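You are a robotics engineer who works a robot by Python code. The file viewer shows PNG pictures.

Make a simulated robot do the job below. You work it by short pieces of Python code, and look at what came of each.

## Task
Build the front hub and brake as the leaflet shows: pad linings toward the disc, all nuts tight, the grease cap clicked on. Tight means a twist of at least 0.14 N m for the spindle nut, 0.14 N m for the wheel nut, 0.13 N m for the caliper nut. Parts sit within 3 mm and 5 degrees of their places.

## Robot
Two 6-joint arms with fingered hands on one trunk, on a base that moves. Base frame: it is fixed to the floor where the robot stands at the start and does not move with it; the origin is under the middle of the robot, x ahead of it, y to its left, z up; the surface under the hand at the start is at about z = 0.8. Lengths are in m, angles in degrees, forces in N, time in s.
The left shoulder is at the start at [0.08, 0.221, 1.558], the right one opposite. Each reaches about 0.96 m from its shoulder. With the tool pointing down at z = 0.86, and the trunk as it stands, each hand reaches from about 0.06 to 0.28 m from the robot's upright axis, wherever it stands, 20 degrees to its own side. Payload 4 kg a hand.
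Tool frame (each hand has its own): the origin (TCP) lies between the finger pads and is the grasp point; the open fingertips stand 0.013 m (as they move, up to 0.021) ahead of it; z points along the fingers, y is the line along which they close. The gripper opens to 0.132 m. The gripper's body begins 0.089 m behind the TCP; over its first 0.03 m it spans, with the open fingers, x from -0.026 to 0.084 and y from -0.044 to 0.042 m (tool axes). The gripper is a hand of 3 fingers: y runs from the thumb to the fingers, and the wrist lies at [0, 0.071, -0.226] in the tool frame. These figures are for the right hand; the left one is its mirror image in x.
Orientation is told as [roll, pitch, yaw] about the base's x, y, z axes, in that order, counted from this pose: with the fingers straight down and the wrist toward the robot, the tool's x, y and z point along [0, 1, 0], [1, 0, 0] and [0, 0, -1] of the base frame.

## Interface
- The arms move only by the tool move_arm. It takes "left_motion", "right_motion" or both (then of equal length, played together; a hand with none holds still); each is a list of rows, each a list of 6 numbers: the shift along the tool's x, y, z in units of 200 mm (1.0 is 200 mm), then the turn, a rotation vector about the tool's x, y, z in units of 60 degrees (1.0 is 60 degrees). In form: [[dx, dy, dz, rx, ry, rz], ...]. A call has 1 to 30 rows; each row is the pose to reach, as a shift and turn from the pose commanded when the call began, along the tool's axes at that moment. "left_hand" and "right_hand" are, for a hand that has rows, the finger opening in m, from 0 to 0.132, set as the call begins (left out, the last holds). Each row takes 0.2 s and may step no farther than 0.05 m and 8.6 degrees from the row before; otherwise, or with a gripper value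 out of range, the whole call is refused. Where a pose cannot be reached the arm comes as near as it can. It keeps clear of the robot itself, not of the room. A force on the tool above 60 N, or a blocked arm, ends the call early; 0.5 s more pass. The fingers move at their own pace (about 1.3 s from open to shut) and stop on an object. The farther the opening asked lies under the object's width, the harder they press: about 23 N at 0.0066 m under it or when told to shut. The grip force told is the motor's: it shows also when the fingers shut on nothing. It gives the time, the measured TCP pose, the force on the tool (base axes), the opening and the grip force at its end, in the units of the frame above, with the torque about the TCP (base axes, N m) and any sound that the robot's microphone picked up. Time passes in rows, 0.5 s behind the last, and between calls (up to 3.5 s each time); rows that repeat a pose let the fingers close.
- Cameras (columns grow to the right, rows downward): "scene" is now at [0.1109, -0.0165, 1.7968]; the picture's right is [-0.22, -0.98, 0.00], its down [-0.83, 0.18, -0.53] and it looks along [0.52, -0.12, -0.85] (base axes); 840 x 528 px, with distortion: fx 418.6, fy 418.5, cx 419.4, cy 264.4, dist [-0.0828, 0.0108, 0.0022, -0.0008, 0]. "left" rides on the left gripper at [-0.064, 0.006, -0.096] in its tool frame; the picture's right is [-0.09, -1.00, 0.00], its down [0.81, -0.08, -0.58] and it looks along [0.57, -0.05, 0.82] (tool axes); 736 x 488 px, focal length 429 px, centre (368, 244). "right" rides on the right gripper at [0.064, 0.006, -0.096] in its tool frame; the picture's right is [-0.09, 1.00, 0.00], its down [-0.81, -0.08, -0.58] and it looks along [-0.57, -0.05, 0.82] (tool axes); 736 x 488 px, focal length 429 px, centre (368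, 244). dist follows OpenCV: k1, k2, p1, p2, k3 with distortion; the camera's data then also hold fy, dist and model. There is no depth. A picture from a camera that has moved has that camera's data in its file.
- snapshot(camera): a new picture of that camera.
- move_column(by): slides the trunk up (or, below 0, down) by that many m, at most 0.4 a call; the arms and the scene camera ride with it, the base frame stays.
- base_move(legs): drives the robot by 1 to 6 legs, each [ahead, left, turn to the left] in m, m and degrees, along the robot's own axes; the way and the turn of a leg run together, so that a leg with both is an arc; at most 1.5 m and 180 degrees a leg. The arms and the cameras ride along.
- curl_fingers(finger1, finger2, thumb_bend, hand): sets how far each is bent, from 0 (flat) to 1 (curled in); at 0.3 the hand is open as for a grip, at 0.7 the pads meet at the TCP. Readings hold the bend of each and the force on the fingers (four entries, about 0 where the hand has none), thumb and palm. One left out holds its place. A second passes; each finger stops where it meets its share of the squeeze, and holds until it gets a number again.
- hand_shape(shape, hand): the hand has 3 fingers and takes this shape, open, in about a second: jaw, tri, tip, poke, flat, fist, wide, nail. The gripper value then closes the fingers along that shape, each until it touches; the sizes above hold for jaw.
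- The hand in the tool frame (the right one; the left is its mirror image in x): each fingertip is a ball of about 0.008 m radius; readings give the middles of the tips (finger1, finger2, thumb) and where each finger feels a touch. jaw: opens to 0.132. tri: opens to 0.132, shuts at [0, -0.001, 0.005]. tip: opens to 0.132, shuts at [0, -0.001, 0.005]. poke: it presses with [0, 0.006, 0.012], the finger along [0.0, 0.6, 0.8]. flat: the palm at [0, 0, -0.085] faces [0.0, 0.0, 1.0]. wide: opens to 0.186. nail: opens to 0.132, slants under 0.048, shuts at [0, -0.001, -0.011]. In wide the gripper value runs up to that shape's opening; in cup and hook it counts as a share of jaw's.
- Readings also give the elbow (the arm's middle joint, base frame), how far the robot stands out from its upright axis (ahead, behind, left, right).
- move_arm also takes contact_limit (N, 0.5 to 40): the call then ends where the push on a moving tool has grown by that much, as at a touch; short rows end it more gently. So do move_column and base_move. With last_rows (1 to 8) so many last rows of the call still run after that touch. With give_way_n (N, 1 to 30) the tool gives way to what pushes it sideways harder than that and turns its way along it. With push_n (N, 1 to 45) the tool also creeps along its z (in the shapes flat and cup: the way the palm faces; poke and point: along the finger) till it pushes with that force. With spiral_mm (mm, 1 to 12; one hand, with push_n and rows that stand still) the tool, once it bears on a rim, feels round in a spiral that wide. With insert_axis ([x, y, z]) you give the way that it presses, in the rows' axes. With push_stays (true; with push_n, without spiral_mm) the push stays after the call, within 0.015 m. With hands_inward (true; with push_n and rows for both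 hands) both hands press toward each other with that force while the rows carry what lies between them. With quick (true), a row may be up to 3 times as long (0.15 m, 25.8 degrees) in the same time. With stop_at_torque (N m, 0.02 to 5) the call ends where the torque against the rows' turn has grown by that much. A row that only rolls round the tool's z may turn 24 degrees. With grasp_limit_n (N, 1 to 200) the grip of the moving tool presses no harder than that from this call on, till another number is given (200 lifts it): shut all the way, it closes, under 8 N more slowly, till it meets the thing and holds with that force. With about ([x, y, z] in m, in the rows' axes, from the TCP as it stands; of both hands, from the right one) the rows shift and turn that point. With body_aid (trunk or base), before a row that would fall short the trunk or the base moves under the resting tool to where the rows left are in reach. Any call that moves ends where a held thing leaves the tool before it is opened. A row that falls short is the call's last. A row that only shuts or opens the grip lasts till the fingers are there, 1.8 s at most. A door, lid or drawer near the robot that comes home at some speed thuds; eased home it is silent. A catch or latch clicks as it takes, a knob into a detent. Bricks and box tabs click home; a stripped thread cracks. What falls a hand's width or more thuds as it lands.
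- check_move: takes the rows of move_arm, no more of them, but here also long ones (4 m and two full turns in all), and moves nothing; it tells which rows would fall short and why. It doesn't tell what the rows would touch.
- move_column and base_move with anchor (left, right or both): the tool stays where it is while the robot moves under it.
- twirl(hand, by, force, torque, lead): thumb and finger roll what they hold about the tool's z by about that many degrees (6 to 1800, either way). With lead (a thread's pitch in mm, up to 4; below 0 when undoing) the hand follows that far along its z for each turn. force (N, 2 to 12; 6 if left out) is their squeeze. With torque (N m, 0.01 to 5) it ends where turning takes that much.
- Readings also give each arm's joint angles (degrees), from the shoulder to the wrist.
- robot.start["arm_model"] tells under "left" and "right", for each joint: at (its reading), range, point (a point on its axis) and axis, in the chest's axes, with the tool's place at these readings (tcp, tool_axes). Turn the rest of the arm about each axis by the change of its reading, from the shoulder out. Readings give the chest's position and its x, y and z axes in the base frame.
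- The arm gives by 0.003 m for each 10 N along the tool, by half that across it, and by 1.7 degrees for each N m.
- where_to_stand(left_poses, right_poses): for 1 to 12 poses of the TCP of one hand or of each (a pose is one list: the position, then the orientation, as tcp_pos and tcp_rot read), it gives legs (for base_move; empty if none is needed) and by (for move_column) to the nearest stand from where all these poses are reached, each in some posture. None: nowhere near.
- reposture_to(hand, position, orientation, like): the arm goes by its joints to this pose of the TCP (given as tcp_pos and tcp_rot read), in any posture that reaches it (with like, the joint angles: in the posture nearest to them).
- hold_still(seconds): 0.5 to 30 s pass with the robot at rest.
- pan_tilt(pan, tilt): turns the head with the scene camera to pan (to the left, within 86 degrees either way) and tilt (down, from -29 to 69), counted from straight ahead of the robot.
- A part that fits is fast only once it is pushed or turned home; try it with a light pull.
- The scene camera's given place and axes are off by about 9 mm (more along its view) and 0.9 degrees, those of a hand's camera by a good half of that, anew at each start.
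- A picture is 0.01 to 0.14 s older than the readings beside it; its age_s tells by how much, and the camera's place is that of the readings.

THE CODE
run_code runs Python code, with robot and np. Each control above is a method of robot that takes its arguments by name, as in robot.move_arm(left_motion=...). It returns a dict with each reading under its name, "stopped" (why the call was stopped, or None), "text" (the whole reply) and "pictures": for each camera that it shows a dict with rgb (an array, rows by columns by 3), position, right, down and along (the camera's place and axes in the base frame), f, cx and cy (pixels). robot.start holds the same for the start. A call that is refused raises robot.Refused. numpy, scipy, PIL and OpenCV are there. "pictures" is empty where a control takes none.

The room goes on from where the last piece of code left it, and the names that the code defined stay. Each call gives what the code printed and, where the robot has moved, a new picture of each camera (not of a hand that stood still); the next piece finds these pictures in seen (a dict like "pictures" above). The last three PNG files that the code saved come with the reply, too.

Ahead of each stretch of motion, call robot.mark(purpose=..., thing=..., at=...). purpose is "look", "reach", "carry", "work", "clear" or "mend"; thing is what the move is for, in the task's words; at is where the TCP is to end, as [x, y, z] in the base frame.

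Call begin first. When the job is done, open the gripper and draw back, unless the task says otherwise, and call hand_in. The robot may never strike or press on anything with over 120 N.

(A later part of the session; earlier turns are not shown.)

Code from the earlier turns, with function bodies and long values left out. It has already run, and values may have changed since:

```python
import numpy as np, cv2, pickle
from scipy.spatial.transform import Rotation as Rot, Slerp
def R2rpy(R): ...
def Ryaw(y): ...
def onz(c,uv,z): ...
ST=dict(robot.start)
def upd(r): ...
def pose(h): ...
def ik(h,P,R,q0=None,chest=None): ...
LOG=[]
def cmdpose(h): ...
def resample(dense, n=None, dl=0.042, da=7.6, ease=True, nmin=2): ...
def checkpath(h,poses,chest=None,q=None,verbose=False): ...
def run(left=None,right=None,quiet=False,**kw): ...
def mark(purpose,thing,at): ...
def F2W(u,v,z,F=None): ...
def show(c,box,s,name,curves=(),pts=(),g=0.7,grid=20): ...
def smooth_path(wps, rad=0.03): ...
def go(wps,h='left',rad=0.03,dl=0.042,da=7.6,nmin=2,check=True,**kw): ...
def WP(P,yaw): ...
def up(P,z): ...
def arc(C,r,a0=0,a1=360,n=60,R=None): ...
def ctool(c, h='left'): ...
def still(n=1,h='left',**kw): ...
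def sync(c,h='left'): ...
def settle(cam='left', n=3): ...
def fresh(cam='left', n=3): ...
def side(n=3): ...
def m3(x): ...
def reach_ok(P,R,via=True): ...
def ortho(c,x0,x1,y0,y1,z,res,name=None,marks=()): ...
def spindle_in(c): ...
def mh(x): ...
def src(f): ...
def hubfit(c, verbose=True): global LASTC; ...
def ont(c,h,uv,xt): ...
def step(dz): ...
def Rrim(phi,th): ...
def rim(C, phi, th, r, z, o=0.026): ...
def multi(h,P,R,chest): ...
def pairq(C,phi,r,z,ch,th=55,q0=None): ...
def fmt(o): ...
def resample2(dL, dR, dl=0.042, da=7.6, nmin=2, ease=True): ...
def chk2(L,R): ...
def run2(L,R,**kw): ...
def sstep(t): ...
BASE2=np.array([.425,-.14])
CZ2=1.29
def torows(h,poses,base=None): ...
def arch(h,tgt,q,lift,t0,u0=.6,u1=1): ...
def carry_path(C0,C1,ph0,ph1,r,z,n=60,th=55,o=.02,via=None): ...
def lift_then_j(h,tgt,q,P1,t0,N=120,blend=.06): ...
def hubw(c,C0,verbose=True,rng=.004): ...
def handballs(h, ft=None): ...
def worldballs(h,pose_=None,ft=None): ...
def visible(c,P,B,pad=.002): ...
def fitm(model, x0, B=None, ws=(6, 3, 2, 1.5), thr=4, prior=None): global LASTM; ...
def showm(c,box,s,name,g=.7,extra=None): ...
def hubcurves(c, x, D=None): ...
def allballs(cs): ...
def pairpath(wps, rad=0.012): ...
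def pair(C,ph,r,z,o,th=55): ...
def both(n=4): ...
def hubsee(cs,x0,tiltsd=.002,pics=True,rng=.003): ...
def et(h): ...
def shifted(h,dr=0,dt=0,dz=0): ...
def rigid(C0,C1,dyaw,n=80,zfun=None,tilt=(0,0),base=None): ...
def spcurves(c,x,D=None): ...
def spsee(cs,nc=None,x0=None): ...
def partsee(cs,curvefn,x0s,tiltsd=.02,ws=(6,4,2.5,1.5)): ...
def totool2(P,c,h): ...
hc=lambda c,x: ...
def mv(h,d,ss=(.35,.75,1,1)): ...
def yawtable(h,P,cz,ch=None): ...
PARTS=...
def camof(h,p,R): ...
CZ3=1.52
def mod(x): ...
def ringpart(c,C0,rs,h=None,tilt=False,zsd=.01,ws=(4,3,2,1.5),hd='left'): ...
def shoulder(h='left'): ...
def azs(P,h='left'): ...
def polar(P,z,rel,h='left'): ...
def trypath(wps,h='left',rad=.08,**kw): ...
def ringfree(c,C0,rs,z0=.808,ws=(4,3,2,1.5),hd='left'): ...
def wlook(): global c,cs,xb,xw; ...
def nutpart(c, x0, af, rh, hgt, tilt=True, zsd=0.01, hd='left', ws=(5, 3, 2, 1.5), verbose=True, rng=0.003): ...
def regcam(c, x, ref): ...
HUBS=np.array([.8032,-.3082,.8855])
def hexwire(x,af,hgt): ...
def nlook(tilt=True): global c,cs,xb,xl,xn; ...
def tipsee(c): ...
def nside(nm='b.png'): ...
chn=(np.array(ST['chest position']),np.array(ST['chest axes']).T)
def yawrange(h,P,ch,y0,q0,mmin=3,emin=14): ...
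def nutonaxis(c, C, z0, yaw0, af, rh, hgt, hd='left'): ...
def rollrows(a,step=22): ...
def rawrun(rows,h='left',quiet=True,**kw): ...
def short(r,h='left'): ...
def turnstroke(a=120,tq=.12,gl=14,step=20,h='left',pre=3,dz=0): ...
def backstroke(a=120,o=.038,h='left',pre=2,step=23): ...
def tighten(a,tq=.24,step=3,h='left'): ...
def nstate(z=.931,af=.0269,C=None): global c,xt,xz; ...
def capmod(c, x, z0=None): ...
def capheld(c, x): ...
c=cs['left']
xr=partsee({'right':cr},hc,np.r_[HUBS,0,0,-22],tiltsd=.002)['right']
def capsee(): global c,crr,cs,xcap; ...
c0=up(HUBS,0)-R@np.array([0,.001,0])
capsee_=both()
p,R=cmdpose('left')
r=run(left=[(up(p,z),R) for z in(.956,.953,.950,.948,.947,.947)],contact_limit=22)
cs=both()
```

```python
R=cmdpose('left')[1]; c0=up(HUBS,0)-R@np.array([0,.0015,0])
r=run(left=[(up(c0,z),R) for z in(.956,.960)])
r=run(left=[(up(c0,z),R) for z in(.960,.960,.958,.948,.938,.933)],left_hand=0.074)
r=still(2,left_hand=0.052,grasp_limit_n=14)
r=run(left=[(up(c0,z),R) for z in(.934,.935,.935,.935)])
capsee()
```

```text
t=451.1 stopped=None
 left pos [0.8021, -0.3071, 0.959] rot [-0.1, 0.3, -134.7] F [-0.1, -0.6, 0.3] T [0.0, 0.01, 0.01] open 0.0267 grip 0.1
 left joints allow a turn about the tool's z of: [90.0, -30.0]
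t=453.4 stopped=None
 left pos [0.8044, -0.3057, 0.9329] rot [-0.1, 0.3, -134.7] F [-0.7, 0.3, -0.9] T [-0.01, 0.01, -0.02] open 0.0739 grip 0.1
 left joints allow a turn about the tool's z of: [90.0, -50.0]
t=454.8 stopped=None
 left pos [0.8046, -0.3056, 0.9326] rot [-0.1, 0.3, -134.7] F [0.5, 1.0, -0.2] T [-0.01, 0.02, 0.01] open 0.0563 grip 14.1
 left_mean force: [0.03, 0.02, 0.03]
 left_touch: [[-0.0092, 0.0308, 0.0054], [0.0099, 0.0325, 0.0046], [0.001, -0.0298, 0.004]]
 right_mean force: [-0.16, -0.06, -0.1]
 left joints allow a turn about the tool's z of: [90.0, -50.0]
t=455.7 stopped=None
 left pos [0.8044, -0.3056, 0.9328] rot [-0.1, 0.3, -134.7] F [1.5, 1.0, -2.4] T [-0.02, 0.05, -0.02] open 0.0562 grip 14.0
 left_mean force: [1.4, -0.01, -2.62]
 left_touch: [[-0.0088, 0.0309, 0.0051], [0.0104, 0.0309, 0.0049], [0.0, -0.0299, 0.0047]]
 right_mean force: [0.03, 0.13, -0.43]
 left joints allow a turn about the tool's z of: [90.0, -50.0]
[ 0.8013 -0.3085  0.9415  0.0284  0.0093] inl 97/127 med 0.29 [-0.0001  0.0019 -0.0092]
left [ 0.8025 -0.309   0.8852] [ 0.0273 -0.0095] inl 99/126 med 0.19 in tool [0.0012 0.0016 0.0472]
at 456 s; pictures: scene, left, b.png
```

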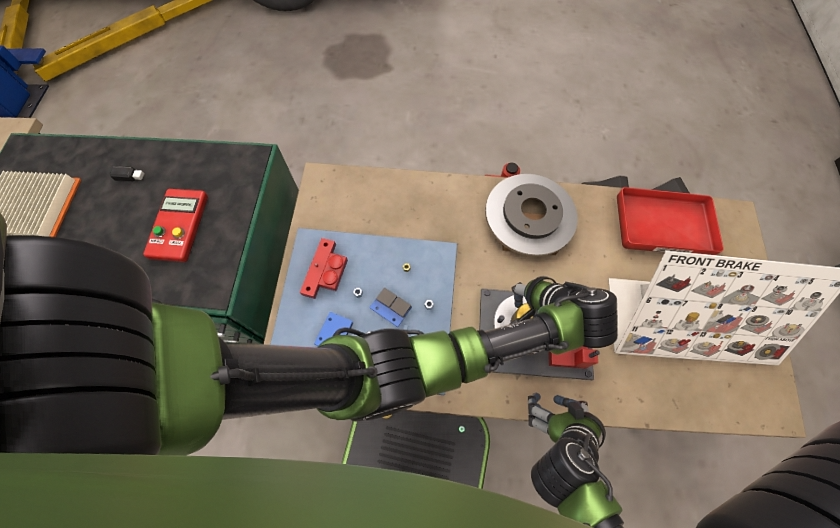

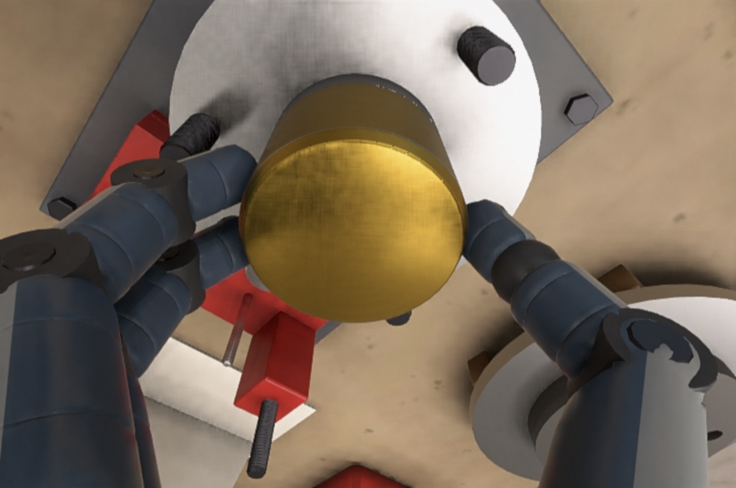

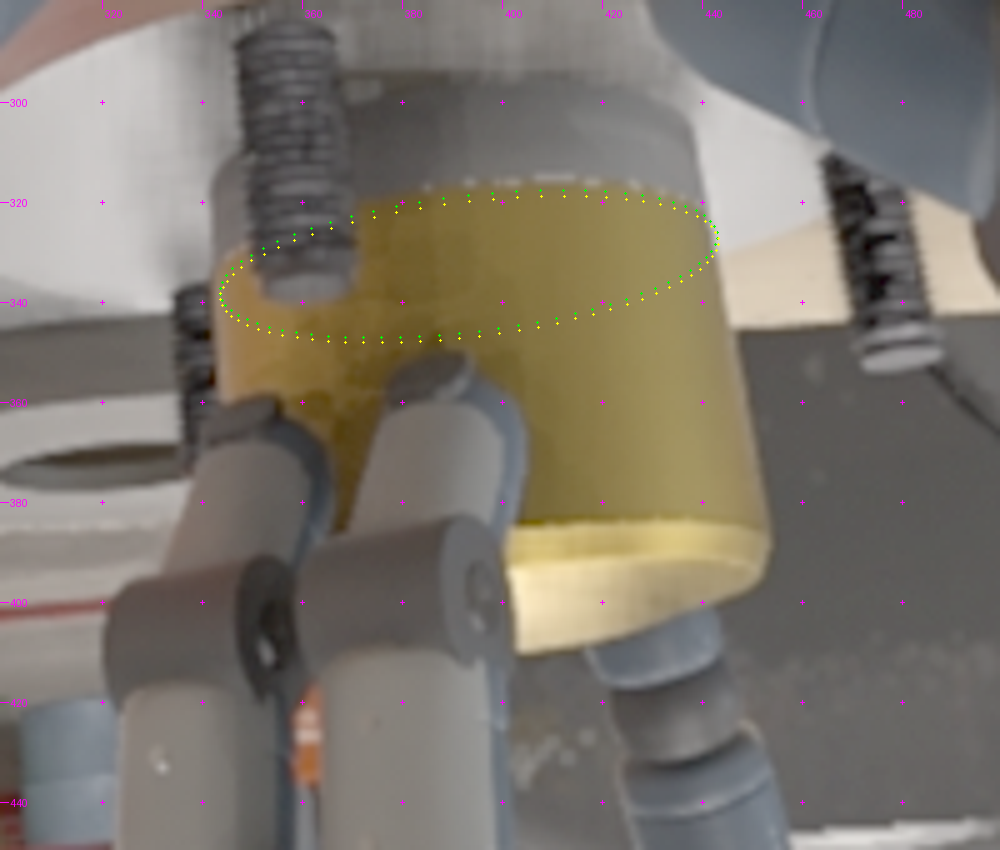

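```python
S14=fresh('scene',6)
ortho(S14,.66,.95,-.12,.25,.815,.0004,'a.png')
print(BASE2,CZ2,CZ3,chn, PARTS)
print(robot.start['arm_model']['left'])
print(ST['left_joint angles'],ST['right_joint angles'])
PADP=F2W(0,-.10,.86); print(PADP)
for cz in(1.58,1.52,1.46,1.40):
    print(cz,'L',yawtable('left',PADP,cz),'\n   R',yawtable('right',PADP,cz))
```

```text
[ 0.425 -0.14 ] 1.29 1.52 (array([ 0.4262, -0.1399,  1.5161]), array([[ 1.    , -0.0015,  0.0004],
       [ 0.0015,  1.    , -0.0013],
       [-0.0004,  0.0013,  1.    ]])) {'brgK': (0.67, -0.104, 0.822), 'washer': (0.6326, 0.2272, 0.822), 'nutK': (0.7745, -0.083, 0.822), 'cap': (0.877, -0.093, 0.84), 'padIn': (0.787, 0.005, 0.822), 'n1': (0.598, 0.163, 0.825), 'w1': (0.624, 0.097, 0.815), 'b2': (0.63, 0, 0.822), 'w2': (0.64, -0.038, 0.815), 'spin': (0.8034, -0.3075, 0.92), 'spinUp': (0.8034, -0.3075, 0.98), 'pins': (np.float64(0.8184140663586663), np.float64(-0.41645340702359473), np.float64(0.87))}
{'at': [-0.01, 38.79, 0.0, 37.15, -0.01, -115.81, 0.0], 'range': [[-107.0, 107.0], [-66.0, 124.0], [0.0, 0.0], [2.0, 147.0], [-164.0, 164.0], [-115.0, 115.0], [-172.0, 172.0]], 'point': [[0.074, 0.2208, 0.104], [0.0744, 0.2208, 0.0004], [0.1452, 0.2208, -0.087], [0.3399, 0.2208, -0.2671], [0.437, 0.2208, -0.3302], [0.6629, 0.2208, -0.3859], [0.6182, 0.2208, -0.4398]], 'axis': [[-0.0036, 0.0, 1.0], [-0.0001, -1.0, 0.0], [0.0, 0.0, 0.0], [-0.0001, -1.0, 0.0], [-0.9709, 0.0001, 0.2394], [-0.0001, -1.0, -0.0002], [0.6382, -0.0002, 0.7699]], 'slides': [False, False, False, False, False, False, False], 'tcp': [0.5935, 0.2208, -0.6119], 'tool_axes': [[0.0001, 1.0, 0.0002], [1.0, -0.0001, 0.006], [0.006, 0.0002, -1.0]]}
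[-60.7, 20.4, 0.0, 64.6, -38.7, -96.3, -74.6] [-38.2, -52.5, 0.0, 117.7, -49.9, -64.2, -37.9]
[ 0.817  -0.4065  0.86  ]
1.58 L [90, 105, 135, 150] 
   R [-180, -165, -150, -135, -120, -105, -90, -75, -60, -45, 30, 45, 60, 75, 90, 105, 120, 135, 150, 165]
1.52 L [-180, -165, 45, 60, 75, 90, 105, 135, 150, 165] 
   R [-180, -165, -150, -135, -120, -105, -90, -75, 60, 75, 90, 105, 120, 135, 150, 165]
1.46 L [-180, -165, -150, -135, -120, 15, 30, 45, 60, 75, 90, 105, 135, 150, 165] 
   R [-180, -165, -150, -135, -120, -105, -90, 75, 90, 105, 120, 135, 150]
1.4 L [-180, -165, -150, -135, -120, -105, -75, 0, 15, 30, 45, 60, 75, 90, 105, 135, 150, 165] 
   R [-180, -165, -150, -135, -120, -105, 90, 105, 120, 135, 150]
at 456 s; pictures: a.png
```

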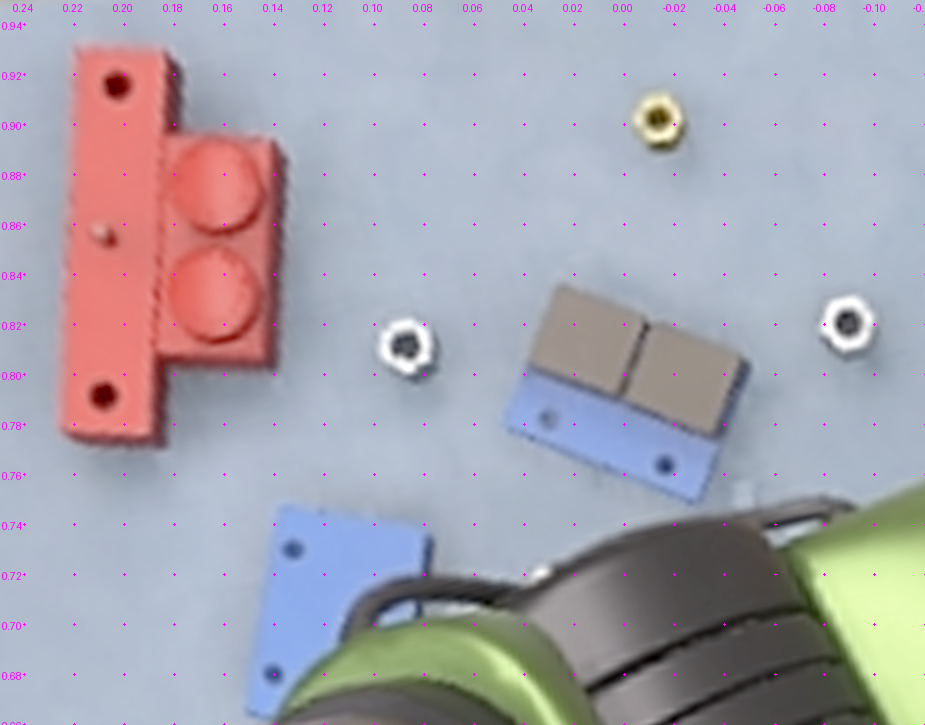

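```python
def relmap(cz,z):
    ch=(up(chn[0],cz),chn[1]); sh=ch[0]+ch[1]@np.array([.074,.2208,0])
    for d in(.25,.3,.35,.4,.45,.5,.55,.6):
        P=np.array([sh[0]+d*np.cos(-.5),sh[1]+d*np.sin(-.5),z]); s=''
        for rel in range(-180,180,10):
            q,e,m=ik('left',P,Ryaw(rel-28.6),[-28,0,0,80,40*np.sin(np.radians(rel)),-90,rel*.9],ch)
            s+='#' if e<1 and m>2 else ('+' if e<1 else '.')
        print('  %.2f'%d,s)
for cz in(1.57,1.5,1.45,1.40,1.35):
    for z in(.83,.86,.93):
        print(cz,z); relmap(cz,z)
```

```text
1.57 0.83
  0.25 .###################################
  0.30 .###################################
  0.35 .###################################
  0.40 .###################################
  0.45 .##############.......##############
  0.50 .#########.................#########
  0.55 .####...........................####
  0.60 ....................................
1.57 0.86
  0.25 .##############+.....+##############
  0.30 .##############+.....+##############
  0.35 .###############+...+###############
  0.40 .###################################
  0.45 .###################################
  0.50 .###########.............###########
  0.55 .#######.....................#######
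  0.60 .##...............................##
1.57 0.93
  0.25 .###########+...........+###########
  0.30 .###########+...........+###########
  0.35 .###########+...........+###########
  0.40 .############...........############
  0.45 .#############.........#############
  0.50 .###################################
  0.55 .############...........############
  0.60 .#######.....................#######
1.5 0.83
  0.25 .############+.........+############
  0.30 .############+.........+############
  0.35 .############+.........+############
  0.40 .#############+.......+#############
  0.45 .###############+++++###############
  0.50 .################...################
  0.55 .##########...............##########
  0.60 .######.......................######
1.5 0.86
  0.25 .###########+...........+###########
  0.30 .###########+...........+###########
  0.35 .###########+...........+###########
  0.40 .############...........############
  0.45 .#############.........#############
  0.50 .###################################
  0.55 .############...........############
  0.60 .#######.....................#######
1.5 0.93
  0.25 .#########+...............+#########
  0.30 .#########+...............+#########
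  0.35 .##########...............##########
  0.40 .##########...............##########
  0.45 .##########+.............+##########
  0.50 .###########+...........+###########
  0.55 .#############+.......+#############
  0.60 .###########.............###########
1.45 0.83
  0.25 .##########+.............###########
  0.30 .###########.............###########
  0.35 .###########.............###########
  0.40 .###########+...........+###########
  0.45 .############...........############
  0.50 .#############+.......+#############
  0.55 .#############.........#############
  0.60 .#########.................#########
1.45 0.86
  0.25 .##########...............##########
  0.30 .##########...............##########
  0.35 .##########..............+##########
  0.40 .##########+.............+##########
  0.45 .###########.............###########
  0.50 .############...........############
  0.55 .###################################
  0.60 .##########...............##########
1.45 0.93
  0.25 .########+.................+########
  0.30 .########+.................+########
  0.35 .#########.................#########
  0.40 .#########.................#########
  0.45 .#########+...............+#########
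  0.50 .##########...............##########
  0.55 .###########.............###########
  0.60 .##############.......##############
1.4 0.83
  0.25 .#########+...............+#########
  0.30 .#########+...............+#########
  0.35 .##########...............##########
  0.40 .##########...............##########
  0.45 .##########+.............+##########
  0.50 .###########+...........+###########
  0.55 .#############+.......+#############
  0.60 .###########.............###########
1.4 0.86
  0.25 .#########.................#########
  0.30 .#########.................#########
  0.35 .#########.................#########
  0.40 .#########+...............+#########
  0.45 .##########...............##########
  0.50 .##########+.............+##########
  0.55 .###########+...........+###########
  0.60 .#############.........#############
1.4 0.93
  0.25 .#######+...................+#######
  0.30 .#######+...................+#######
  0.35 .########...................########
  0.40 .########...................########
  0.45 .########+.................+########
  0.50 .#########.................#########
  0.55 .#########+...............##########
  0.60 .###########.............###########
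1.35 0.83
  0.25 .########+.................+########
  0.30 .########+.................+########
  0.35 .#########.................#########
  0.40 .#########.................#########
  0.45 .#########+...............+#########
  0.50 .##########...............##########
  0.55 .###########.............###########
  0.60 .##############.......##############
1.35 0.86
  0.25 .########...................########
  0.30 .########...................########
  0.35 .########...................########
  0.40 .########+.................+########
  0.45 .#########.................#########
  0.50 .#########+...............+#########
  0.55 .##########...............##########
  0.60 .############....+++....############
1.35 0.93
  0.25 ....++#.......................#++...
  0.30 .######+.....................+######
  0.35 .######+.....................+#####+
  0.40 .+######.....................######+
  0.45 .+######+...................+######+
  0.50 .+#######...................#######+
  0.55 .########+.................########+
  0.60 .#########+...............##########
at 456 s; pictures: none, as the robot has not moved
```

```python
for cz in(1.566,1.5,1.45,1.42):
    ch=(up(chn[0],cz),chn[1])
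    q,e,m=ik('right',*pose('right'),ST['right_joint angles'],ch); print(cz,np.round(q),round(e,2),round(m,1))
for hh in(.50,.52,.54,.56,.58):
    ch=(up(chn[0],.86+hh),chn[1]); q,e,m=ik('left',F2W(0,-.098,.86),Ryaw(7.85),[-55,50,0,30,40,-105,50],ch); print(hh,np.round(q),round(e,2),round(m,1))
PI0=np.array([.8035,-.006,.823]); YP=-112.2
p,R=cmdpose('left')
wps=[(up(p,.985),R),WP((.804,-.16,.985),-122),WP(up(PI0,.93),YP),WP(up(PI0,.865),YP)]
ok=trypath(wps,rad=.07)
if ok:
    mark('clear','grease cap',up(p,.97))
    r=run(left=[(p-[0,0,.001],R)],left_hand=0.096,grasp_limit_n=200,quiet=True)
    mark('reach','inner pad',up(PI0,.823))
    r=go(wps,rad=.07)
    settle(); c=fresh(); show(c,(130,0,600,330),2.2,'a.png')
```

```text
1.566 [-30. -52.   0. 117. -51. -59. -43.] 0.0 14.1
1.5 [-30. -57.   0. 130. -47. -64. -50.] 0.0 9.2
1.45 [-30. -60.   0. 139. -45. -68. -55.] 0.0 6.1
1.42 [-30. -61.   0. 144. -44. -71. -58.] 0.0 2.9
0.5 [ -51.   40.    0.   55.   37. -113.   68.] 0.0 2.0
0.52 [ -51.   40.    0.   51.   36. -110.   66.] 0.0 4.8
0.54 [ -51.   41.    0.   46.   35. -107.   63.] 0.0 8.0
0.56 [ -51.   42.    0.   41.   35. -103.   61.] 0.0 11.6
0.58 [-51.  44.   0.  34.  34. -99.  58.] 0.0 15.9
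11 {'err': 0.0, 'margin': 7.7, 'jump': 9.7, 'elbow': 69, 'q': [-29.0, -8.0, 0.0, 88.0, -40.0, -86.0, -78.0]} every row is in reach left fingertips at the last pose, as now bent (base frame): [[0.78, -0.035, 0.858], [0.802, -0.045, 0.858], [0.818, 0.027, 0.859]]
t=459.8 stopped=None
 left pos [0.8045, -0.0049, 0.8638] rot [0.1, -0.1, -112.5] F [-0.6, 0.5, -0.2] T [0.0, 0.01, 0.02] open 0.0959 grip 0.2
 left joints allow a turn about the tool's z of: [80.0, -60.0]
at 460 s; pictures: scene, left, a.png
```

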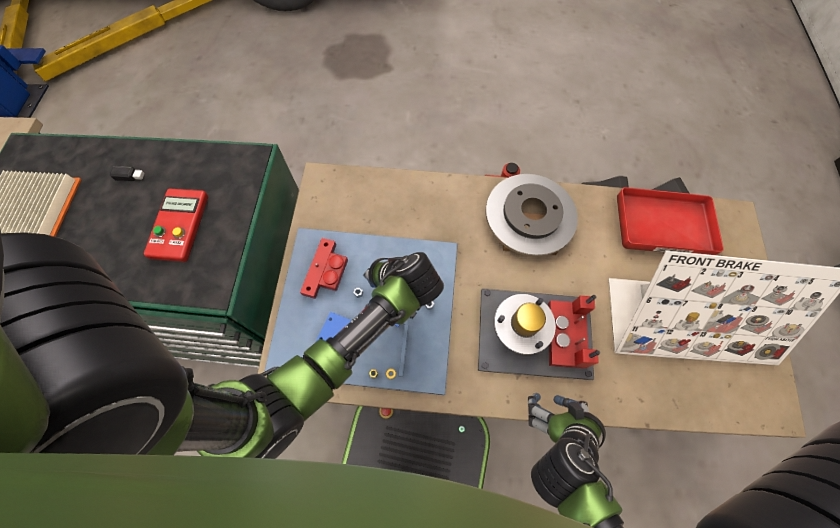

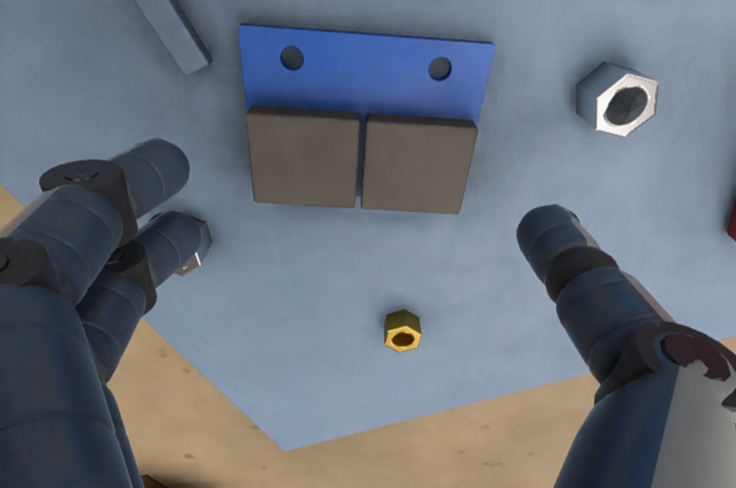

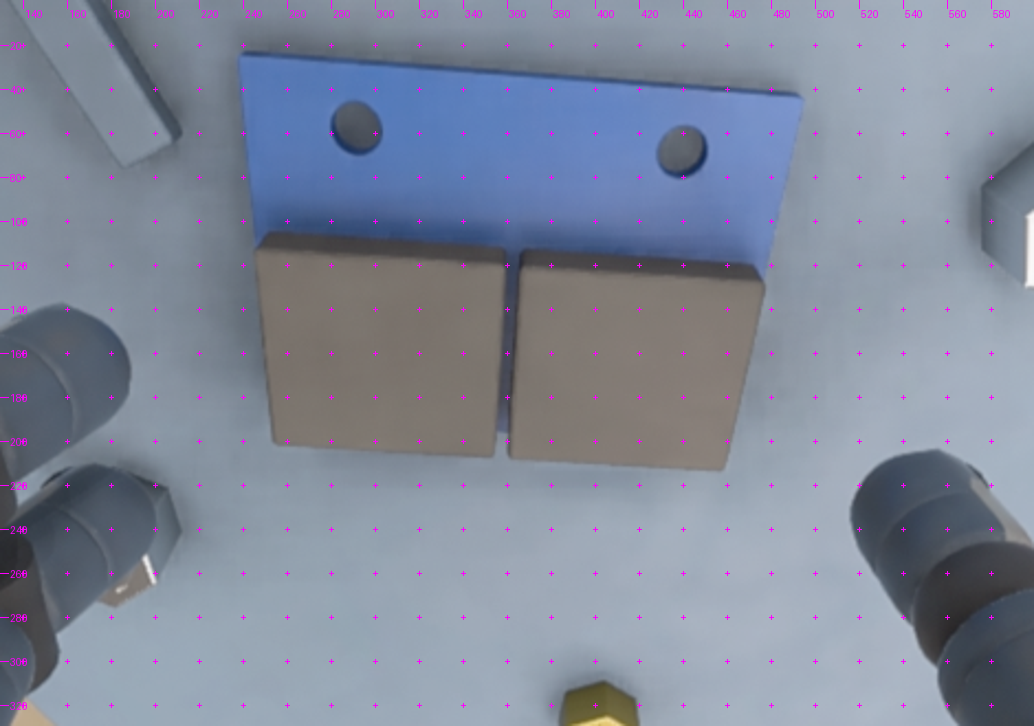

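```python
def seg(a,b,n=14,m=.08): t=np.linspace(m,1-m,n)[:,None]; return np.array(a)*(1-t)+np.array(b)*t
def frame(x):
    # x: origin, tilt x, tilt y, heading of the part's u axis
    Q=Rot.from_rotvec([x[3],x[4],0]).as_matrix()@Rot.from_euler('z',x[5],degrees=True).as_matrix(); return lambda P:np.array(x[:3])+np.array(P)@Q.T
def padloc(d):
    hw,v0,hs,hr,lw,l0,l1,lt,pt=d
    o=[seg([-hw,v0,0],[hw,v0,0],20),seg([-hw,v0,0],[-hw,l0,0],10),seg([hw,v0,0],[hw,l0,0],10),arc([-hs,0,0],hr,n=24),arc([hs,0,0],hr,n=24)]
    for s_ in(-1,1):
        o+=[seg([s_*.002,l0,lt],[s_*lw,l0,lt],10),seg([s_*.002,l1,lt],[s_*lw,l1,lt],10),seg([s_*.002,l0,0],[s_*lw,l0,0],10),seg([s_*lw,l0,lt],[s_*lw,l1,lt],10,.15)]
    return o
for uv,z in(((292,57),.813),((440,68),.813),((239,25),.813),((494,44),.813),((246,113),.823),((477,128),.823),((254,201),.823),((458,213),.823),((251,105),.813),((472,120),.813)): print(uv,onz(c,uv,z))
ha,hb=onz(c,(292,57),.813),onz(c,(440,68),.813); 
ha=np.ravel(ha);hb=np.ravel(hb); hd_=np.degrees(np.arctan2(*(ha-hb)[1::-1])); print(hd_,np.linalg.norm(ha-hb))
B=allballs({'left':c})
x0=np.r_[((ha+hb)/2)[:2],hd_,.041,-.0105,.0251,.0038,.040,.0165,.051,.010]
def m_(x):
    T=frame([x[0],x[1],.813,0,0,x[2]]); return [(c,T(P)) for P in padloc(np.r_[x[3:],.005])]
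x,q=fitm(m_,x0,B,ws=(6,4,2.5,1.5)); print(x,q); showm(c,(220,10,510,230),3.5,'a.png')
```

```text
(292, 57) [ 0.7643 -0.017   0.813 ]
(440, 68) [0.7826 0.0295 0.813 ]
(239, 25) [ 0.7503 -0.0294  0.813 ]
(494, 44) [0.7805 0.048  0.813 ]
(246, 113) [ 0.7745 -0.0366  0.823 ]
(477, 128) [0.8029 0.0368 0.823 ]
(254, 201) [ 0.8061 -0.0492  0.823 ]
(458, 213) [0.8348 0.0243 0.823 ]
(251, 105) [ 0.7747 -0.0373  0.813 ]
(472, 120) [0.8037 0.0369 0.813 ]
-111.44495438873619 0.04996503640876294
[   0.7737    0.006  -111.3748    0.042    -0.0089    0.025     0.0039    0.0403    0.0165    0.0516    0.0087] inl 168/168 med 0.11
at 460 s; pictures: a.png
```

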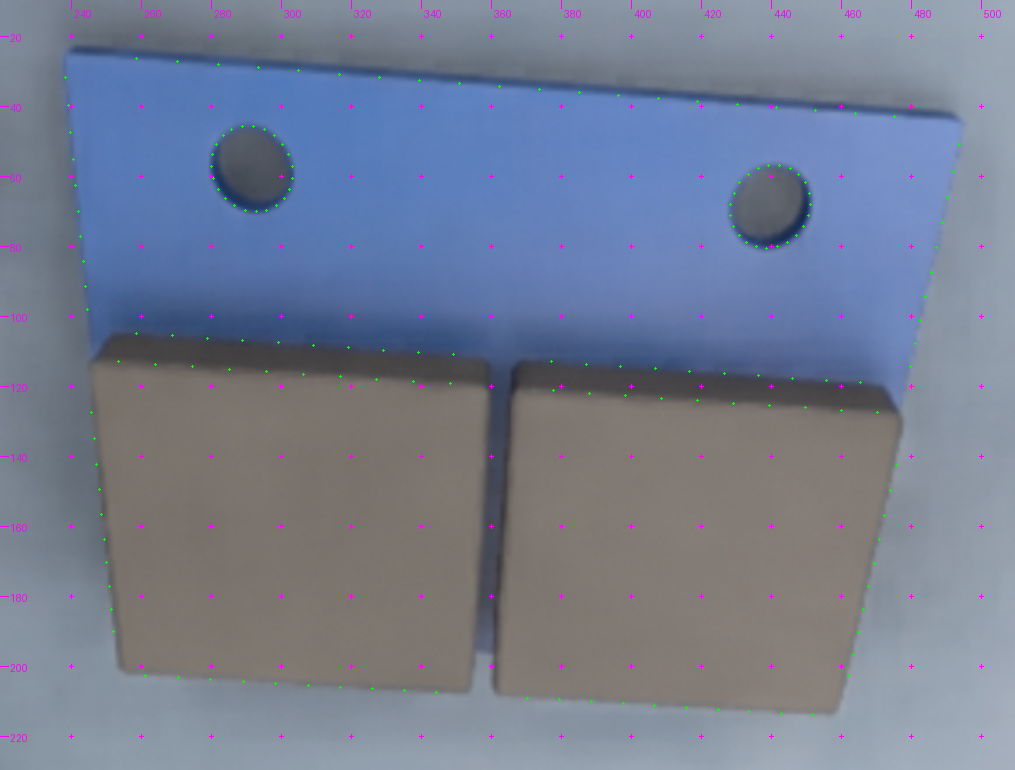

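```python
PADD=np.r_[x[3:],.005]; xpad=np.r_[x[0],x[1],.813,0,0,x[2]]
sync(c); YP=x[2]; R=Ryaw(YP); G0=frame(xpad)([0,.034,0]); tg=up(G0,.8215)-R@np.array([0,-.0003,0])
r=go([(up(tg,.845),R),(up(tg,.829),R)],dl=.02)
r=run(left=[(up(tg,z),R) for z in(.826,.824,.822,.821)],contact_limit=2)
def padfit(c,x0,tsd=.05,zsd=.01,ws=(6,4,2.5,1.5),loc=None,h='left'):
    B=allballs({h:c}); L_=loc or padloc(PADD)
    x,q=fitm(lambda x:[(c,frame(x)(P)) for P in L_],x0,B,ws=ws,prior=[.01,.01,zsd,tsd,tsd,10])
    print('part',x[:3],np.degrees(x[3:5]),round(x[5],2),q,'in tool',totool2(x[:3],c,h),'yaw rel %.2f'%((x[5]-R2rpy(ctool(c,h)[1])[2]+180)%360-180)); return x
settle(); c=fresh(); xp_=padfit(c,xpad); showm(c,(130,30,600,330),2.2,'a.png'); print(ST['left_fingertips'])
```

```text
t=460.6 stopped=None
 left pos [0.8047, -0.0058, 0.8284] rot [0.0, -0.1, -111.4] F [0.1, -0.2, -0.6] T [0.02, 0.03, 0.0] open 0.0959 grip 0.1
 left joints allow a turn about the tool's z of: [80.0, -270.0]
t=462.1 stopped=stopped in row 4 (left hand): the force on the tool changed by as much as was asked; the commanded pose now lies on the row's line, as far along as the tool got
 left pos [0.8058, -0.0072, 0.8224] rot [0.1, -0.2, -111.4] F [-0.8, 0.2, 0.3] T [-0.05, 0.01, -0.04] open 0.0959 grip 0.0
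 left_touch: [-, [0.0112, 0.0584, 0.0139], -]
 left joints allow a turn about the tool's z of: [80.0, -270.0]
 stopped in row 4 (left hand): the force on the tool changed by as much as was asked; the commanded pose now lies on the row's line, as far along as the tool got
part [0.7739 0.0062 0.8134] [ 0.0176 -0.408 ] -111.27 inl 161/168 med 0.19 in tool [-0.0349 -0.0016  0.0092] yaw rel 0.12
[[-0.0124, 0.0558, 0.0055], [0.0117, 0.056, 0.0049], [-0.0004, -0.0569, 0.0042]]
at 462 s; pictures: scene, left, a.png
```

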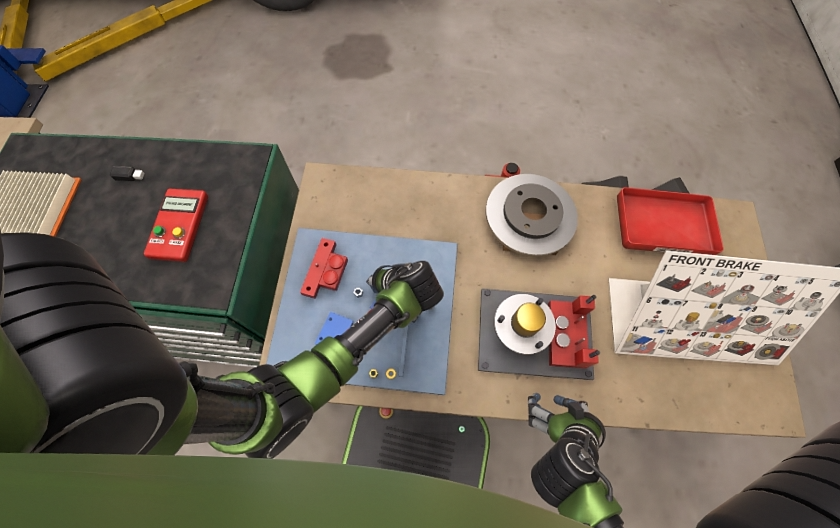

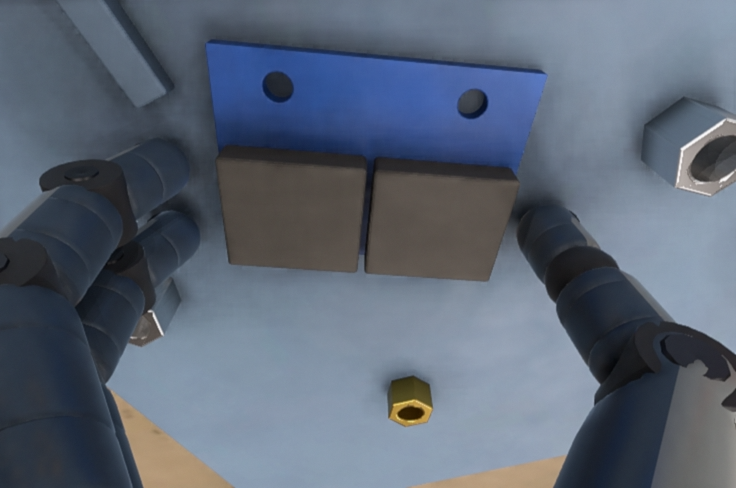

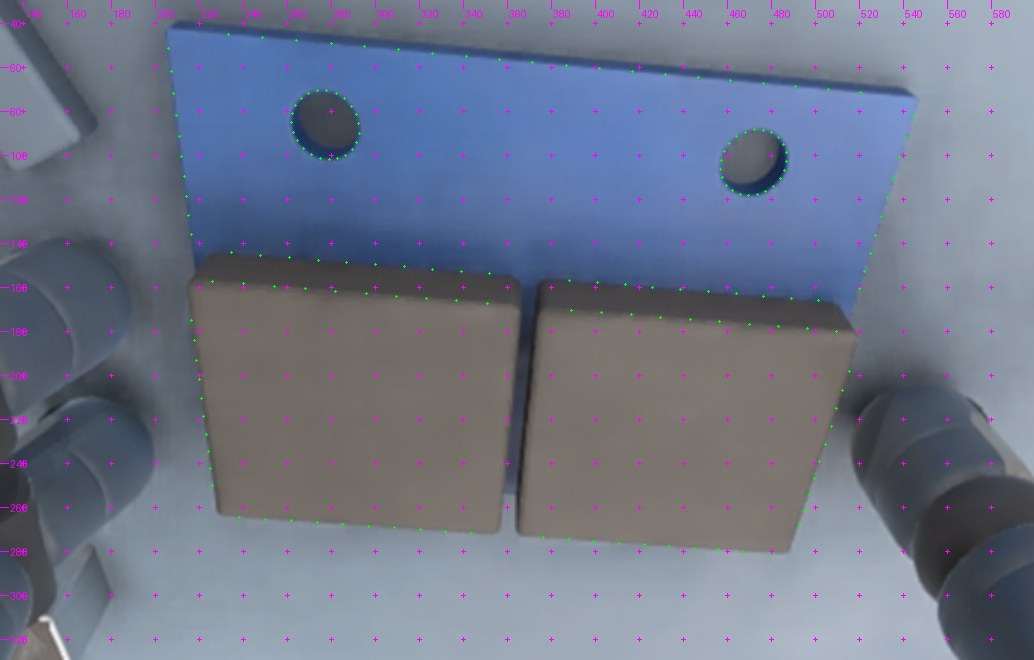

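```python
sync(c)
r=still(3,left_hand=0.070,grasp_limit_n=20); print(ST['left_finger forces'],ST['left_fingertips'])
settle(); c=fresh(); xp_=padfit(c,xp_)
mark('carry','inner pad',F2W(0,-.0968,.859))
r=run(left=mv('left',[0,0,.02],(.15,.5,.85,1)))
settle(); c=fresh(); xp_=padfit(c,xp_+[0,0,.02,0,0,0]); showm(c,(130,30,600,330),2.2,'a.png'); print(ST['left_finger forces'])
```

```text
t=463.3 stopped=None
 left pos [0.8059, -0.0072, 0.8228] rot [0.1, -0.1, -111.4] F [0.2, 0.5, 2.2] T [-0.03, -0.01, -0.02] open 0.0767 grip 4.9
 left_mean force: [-0.11, 0.15, 1.54]
 left_touch: [[-0.0112, 0.0422, 0.0096], [0.0118, 0.0415, 0.0091], [-0.0007, -0.0415, 0.0071]]
 right_mean force: [0.07, -0.13, -0.09]
 left joints allow a turn about the tool's z of: [80.0, -270.0]
[2.3, 1.9, 0.0, 0.1, 4.7, 0.0] [[-0.0119, 0.0469, 0.0046], [0.0118, 0.0467, 0.0054], [0.0, -0.0465, 0.0035]]
part [0.7732 0.0049 0.8135] [ 0.131  -0.4576] -111.59 inl 153/156 med 0.14 in tool [-0.0352  0.0001  0.0096] yaw rel -0.18
t=464.7 stopped=None
 left pos [0.8056, -0.0065, 0.8417] rot [0.1, -0.1, -111.4] F [-0.1, 0.5, -2.5] T [-0.01, -0.03, 0.01] open 0.0752 grip 14.1
 left_touch: [[-0.0108, 0.0397, 0.0063], [0.0121, 0.0409, 0.006], [-0.0001, -0.0404, 0.0048]]
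 left joints allow a turn about the tool's z of: [80.0, -270.0]
part [0.7736 0.0053 0.8352] [-0.8991  1.2772] -112.86 inl 40/49 med 0.23 in tool [-0.034  -0.0022  0.0062] yaw rel -1.39
[5.9, 5.4, 0.0, 0.0, 11.2, 0.0]
at 465 s; pictures: scene, left, a.png
```

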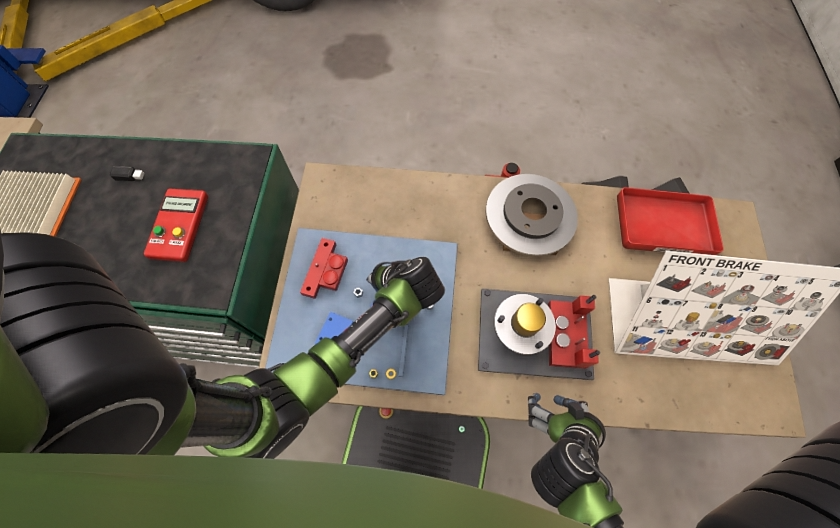

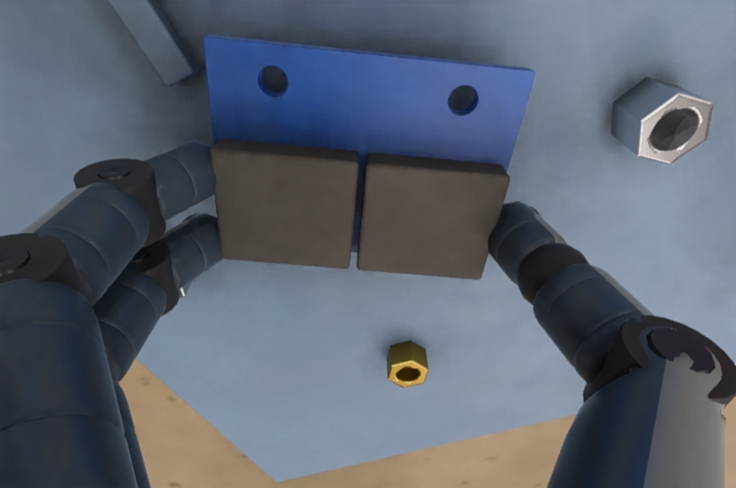

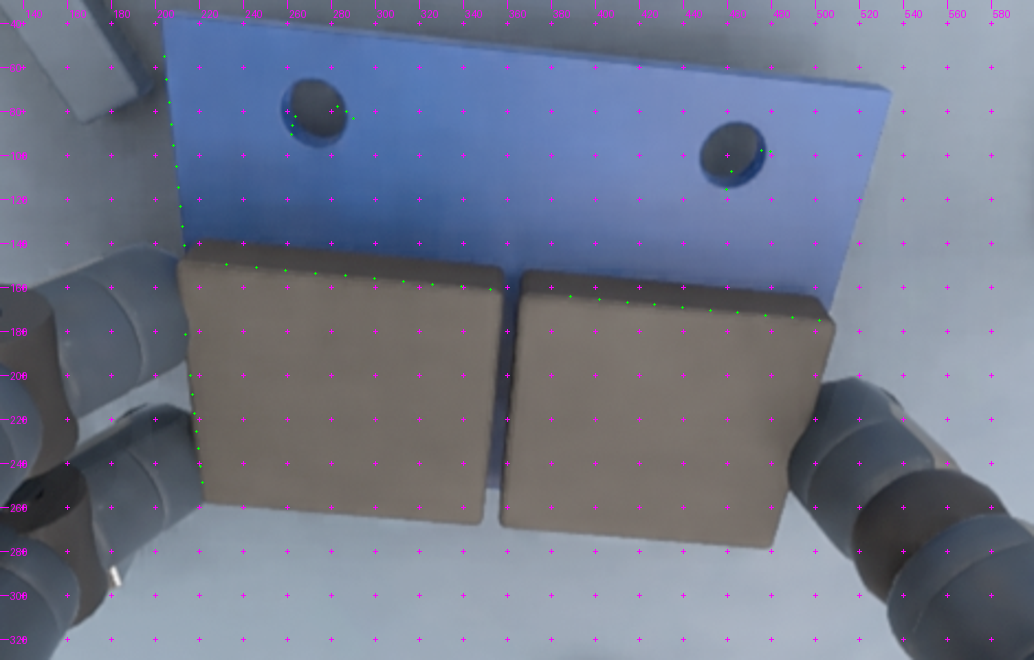

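```python
def xQ(x): return Rot.from_rotvec([x[3],x[4],0]).as_matrix()@Rot.from_euler('z',x[5],degrees=True).as_matrix()
def Qx(p,Q):
    n=Q[:,2]; ax=np.cross([0,0,1],n); s=np.linalg.norm(ax); rv=ax/s*np.arcsin(s) if s>1e-9 else np.zeros(3); Z=Rot.from_rotvec(rv).as_matrix().T@Q
    return np.r_[p,rv[:2],np.degrees(np.arctan2(Z[1,0],Z[0,0]))]
def intool(x,c,h='left'): p,R=ctool(c,h); return R.T@(x[:3]-p),R.T@xQ(x)
def fromtool(T,pose_): p,R=pose_; return Qx(p+R@T[0],R@T[1])
T0=(np.array([-.0355,.0005,.0103]),Ryaw(0).T)
xp_=padfit(c,fromtool(T0,ctool(c)),ws=(8,5,3,2,1.5)); TPAD=intool(xp_,c); showm(c,(130,20,600,330),2.2,'a.png'); print(TPAD)
def tiltR(P,yaw,tl,h='left'):
    a=np.radians(azs(P,h)); return Rot.from_rotvec(np.radians(-tl)*np.array([-np.sin(a),np.cos(a),0])).as_matrix()@Ryaw(yaw)
chN=(np.array(ST['chest position']),np.array(ST['chest axes']).T); print(chN)
PG=F2W(0,-.0955,0)
for P,yaw in(((.82,-.04,.89),-80),((.85,-.09,.91),-50),((.87,-.15,.94),-30),((.87,-.22,.97),-15),((.85,-.3,.99),0),(up(PG,.99),7.85),(up(PG,1.01),7.85)):
    o=[]
    for tl in(0,5,10,15,20):
        rel=yaw-azs(P,'left'); q,e,m=ik('left',np.array(P),tiltR(P,yaw,tl),[azs(P,'left'),10,0,70,40*np.sin(np.radians(rel)),-105,rel*.9],chN); o.append((tl,round(e,1),round(m),round(q[3])))
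    print(P,yaw,round(rel),o)
```

```text
part [0.7717 0.0033 0.8289] [-0.3742 -2.9276] -111.86 inl 148/154 med 0.17 in tool [-0.035   0.0003  0.0124] yaw rel -0.39
(array([-0.035 ,  0.0003,  0.0124]), array([[-0.0065,  0.9987, -0.0502],
       [ 0.9998,  0.0073,  0.016 ],
       [ 0.0163, -0.0501, -0.9986]]))
(array([ 0.4273, -0.1391,  1.5645]), array([[ 1.    , -0.0015,  0.0005],
       [ 0.0015,  1.    , -0.0006],
       [-0.0005,  0.0006,  1.    ]]))
(0.82, -0.04, 0.89) -80 -59 [(0, np.float64(0.0), 6, 82), (5, np.float64(0.0), 9, 86), (10, np.float64(0.0), 13, 90), (15, np.float64(0.0), 17, 92), (20, np.float64(0.0), 21, 94)]
(0.85, -0.09, 0.91) -50 -24 [(0, np.float64(26.1), 0, 73), (5, np.float64(14.0), 0, 78), (10, np.float64(1.2), 0, 82), (15, np.float64(0.0), 4, 86), (20, np.float64(0.0), 8, 90)]
(0.87, -0.15, 0.94) -30 2 [(0, np.float64(44.5), 0, 62), (5, np.float64(33.3), 0, 73), (10, np.float64(20.5), 0, 78), (15, np.float64(6.9), 0, 82), (20, np.float64(0.0), 2, 86)]
(0.87, -0.22, 0.97) -15 24 [(0, np.float64(38.7), 0, 36), (5, np.float64(31.3), 0, 68), (10, np.float64(20.0), 0, 75), (15, np.float64(7.6), 0, 80), (20, np.float64(0.0), 2, 84)]
(0.85, -0.3, 0.99) 0 48 [(0, np.float64(7.7), 0, 56), (5, np.float64(1.3), 0, 64), (10, np.float64(0.0), 2, 70), (15, np.float64(0.0), 5, 76), (20, np.float64(0.0), 8, 80)]
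[ 0.8164 -0.4021  0.99  ] 7.85 65 [(0, np.float64(0.0), 14, 37), (5, np.float64(0.0), 14, 48), (10, np.float64(0.0), 15, 56), (15, np.float64(0.0), 17, 62), (20, np.float64(0.0), 20, 68)]
[ 0.8164 -0.4021  1.01  ] 7.85 65 [(0, np.float64(0.0), 10, 44), (5, np.float64(0.0), 11, 53), (10, np.float64(0.0), 12, 60), (15, np.float64(0.0), 14, 66), (20, np.float64(0.0), 17, 71)]
at 465 s; pictures: a.png
```

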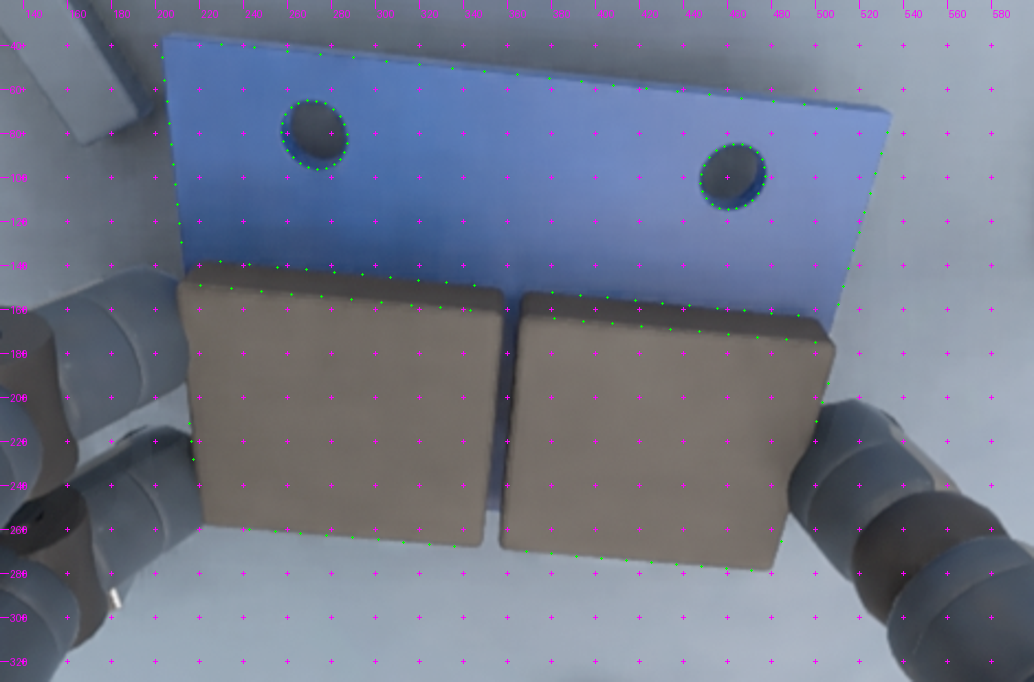

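```python
r=robot.hold_still(seconds=2); upd(r); LOG.append(r); print(r['left_mean force'] if 'left_mean force' in r else r['left_force'],r['left_opening'],r['left_finger forces'],r['left_touch'],r['left_fingertips'])
settle(); c=fresh(); xp_=padfit(c,fromtool(TPAD,ctool(c))); print(intool(xp_,c))
```

```text
[-0.06, -0.14, -1.87] 0.0744 [8.1, 7.1, 0.0, 0.0, 15.1, 0.0] [[-0.011, 0.04, 0.0054], [0.0114, 0.0406, 0.0061], [-0.0002, -0.0403, 0.0045]] [[-0.0118, 0.0455, 0.0048], [0.0116, 0.0467, 0.0047], [0.0005, -0.046, 0.0041]]
part [0.7718 0.0039 0.8296] [-0.2174 -2.6995] -111.94 inl 148/154 med 0.18 in tool [-0.035   0.0002  0.012 ] yaw rel -0.47
(array([-0.035 ,  0.0002,  0.012 ]), array([[-0.0078,  0.9989, -0.0453],
       [ 0.9998,  0.0086,  0.0172],
       [ 0.0175, -0.0452, -0.9988]]))
at 467 s; pictures: scene
```

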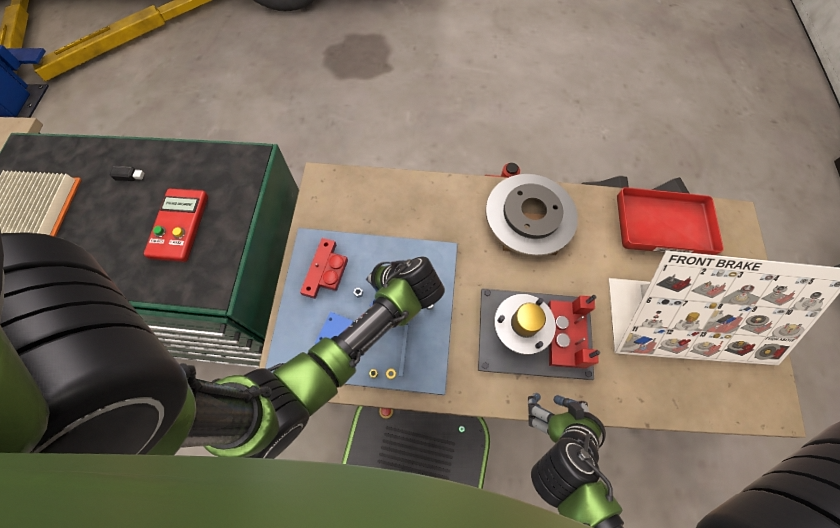

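```python
from scipy.ndimage import maximum_filter1d, gaussian_filter1d
TPAD=intool(xp_,c); sync(c)
def chnow(): return (np.array(ST['chest position']),np.array(ST['chest axes']).T)
def autotilt(dense,h='left',mg=4,ch=None,sig=4):
    ch=ch or chnow(); q=np.array(ST[h+'_joint angles']); need=[]
    def tr(P,R,tl):
        a=np.radians(azs(P,h)); return Rot.from_rotvec(np.radians(-tl)*np.array([-np.sin(a),np.cos(a),0])).as_matrix()@R
    for P,R in dense:
        for tl in range(0,45,2):
            q2,e,m=ik(h,P,tr(P,R,tl),q,ch)
            if e<.3 and m>mg and q2[3]>25: break
        q=q2; need.append(tl)
    need=np.array(need,float); t=gaussian_filter1d(maximum_filter1d(need,4*sig+1),sig); n=len(t); w=np.minimum(1,np.minimum(np.arange(n),np.arange(n)[::-1])/(2.5*sig)); w=w*w*(3-2*w)
    t=t*w; print('tilt max %.0f, short by %.1f'%(t.max(),(need-t).max()))
    return [(P,tr(P,R,tl)) for (P,R),tl in zip(dense,t)]
def forpart(xt,T):
    # hand pose that puts the held part at xt
    R=xQ(xt)@T[1].T; return np.array(xt[:3])-R@T[0],R
def sweep(pts,R0,R1,dyaw,n=80,rad=.07,yfun=None):
    d=smooth_path([(np.array(P,float),R0) for P in pts],rad); P=np.array([p for p,_ in d]); s=np.r_[0,np.cumsum(np.linalg.norm(np.diff(P,axis=0),axis=1))]; t=np.linspace(0,1,n)
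    Ps=np.c_[[np.interp(t*s[-1],s,P[:,k]) for k in range(3)]].T; yfun=yfun or (lambda t:t)
    E=Rot.from_matrix((Rot.from_euler('z',dyaw,degrees=True).as_matrix()@R0).T@R1).as_rotvec()
    return [(Ps[i],Rot.from_euler('z',dyaw*yfun(t[i]),degrees=True).as_matrix()@R0@Rot.from_rotvec(E*t[i]).as_matrix()) for i in range(n)]
def tryposes(ps,h='left'):
    cp=checkpath(h,ps); sub=[ps[i] for i in np.unique(np.linspace(0,len(ps)-1,min(30,len(ps))).round().astype(int))]
    t=robot.check_move(**{h+'_motion':torows(h,sub)})['text']; print(len(ps),cp,t[:200].replace('\n',' ')); return t.startswith('every')
PINS=F2W(0,-.1308,0)
pe,Re=forpart(np.r_[up(PINS,.99),0,0,7.85],TPAD); p,R=cmdpose('left')
dn=sweep([p,up(p,.875)+[.01,-.01,0],(.86,-.11,.90),(.845,-.21,.995),pe],R,Re,119.3,yfun=lambda t:np.interp(t,[0,.04,.5,.7,1],[0,0,.85,.97,1]))
dn=autotilt(dn); ps=resample(dn,dl=.03,da=7); ok=tryposes(ps)
print([ (np.round(p_,3).tolist(),np.round(R2rpy(R_)).tolist()) for p_,R_ in ps[::3]])
```

```text
tilt max 24, short by 0.0
25 {'err': np.float64(0.0), 'margin': np.float64(5.2), 'jump': np.float64(11.8), 'elbow': 47, 'q': array([ -51.,   38.,    0.,   47.,   35., -103.,   61.])} every row is in reach left fingertips at the last pose, as now bent (base frame): [[0.864, -0.406, 0.996], [0.861, -0.382, 0.995], [0.771, -0.408, 0.994]]
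[([0.809, -0.013, 0.857], [0.0, -0.0, -111.0]), ([0.826, -0.042, 0.88], [6.0, -2.0, -92.0]), ([0.843, -0.076, 0.891], [11.0, -11.0, -74.0]), ([0.852, -0.112, 0.909], [9.0, -20.0, -55.0]), ([0.854, -0.145, 0.934], [-1.0, -24.0, -33.0]), ([0.85, -0.178, 0.962], [-12.0, -22.0, -10.0]), ([0.838, -0.254, 0.995], [-19.0, -16.0, 5.0]), ([0.825, -0.343, 0.999], [-12.0, -7.0, 7.0]), ([0.816, -0.402, 1.0], [-3.0, -1.0, 8.0])]
at 467 s; pictures: scene
```

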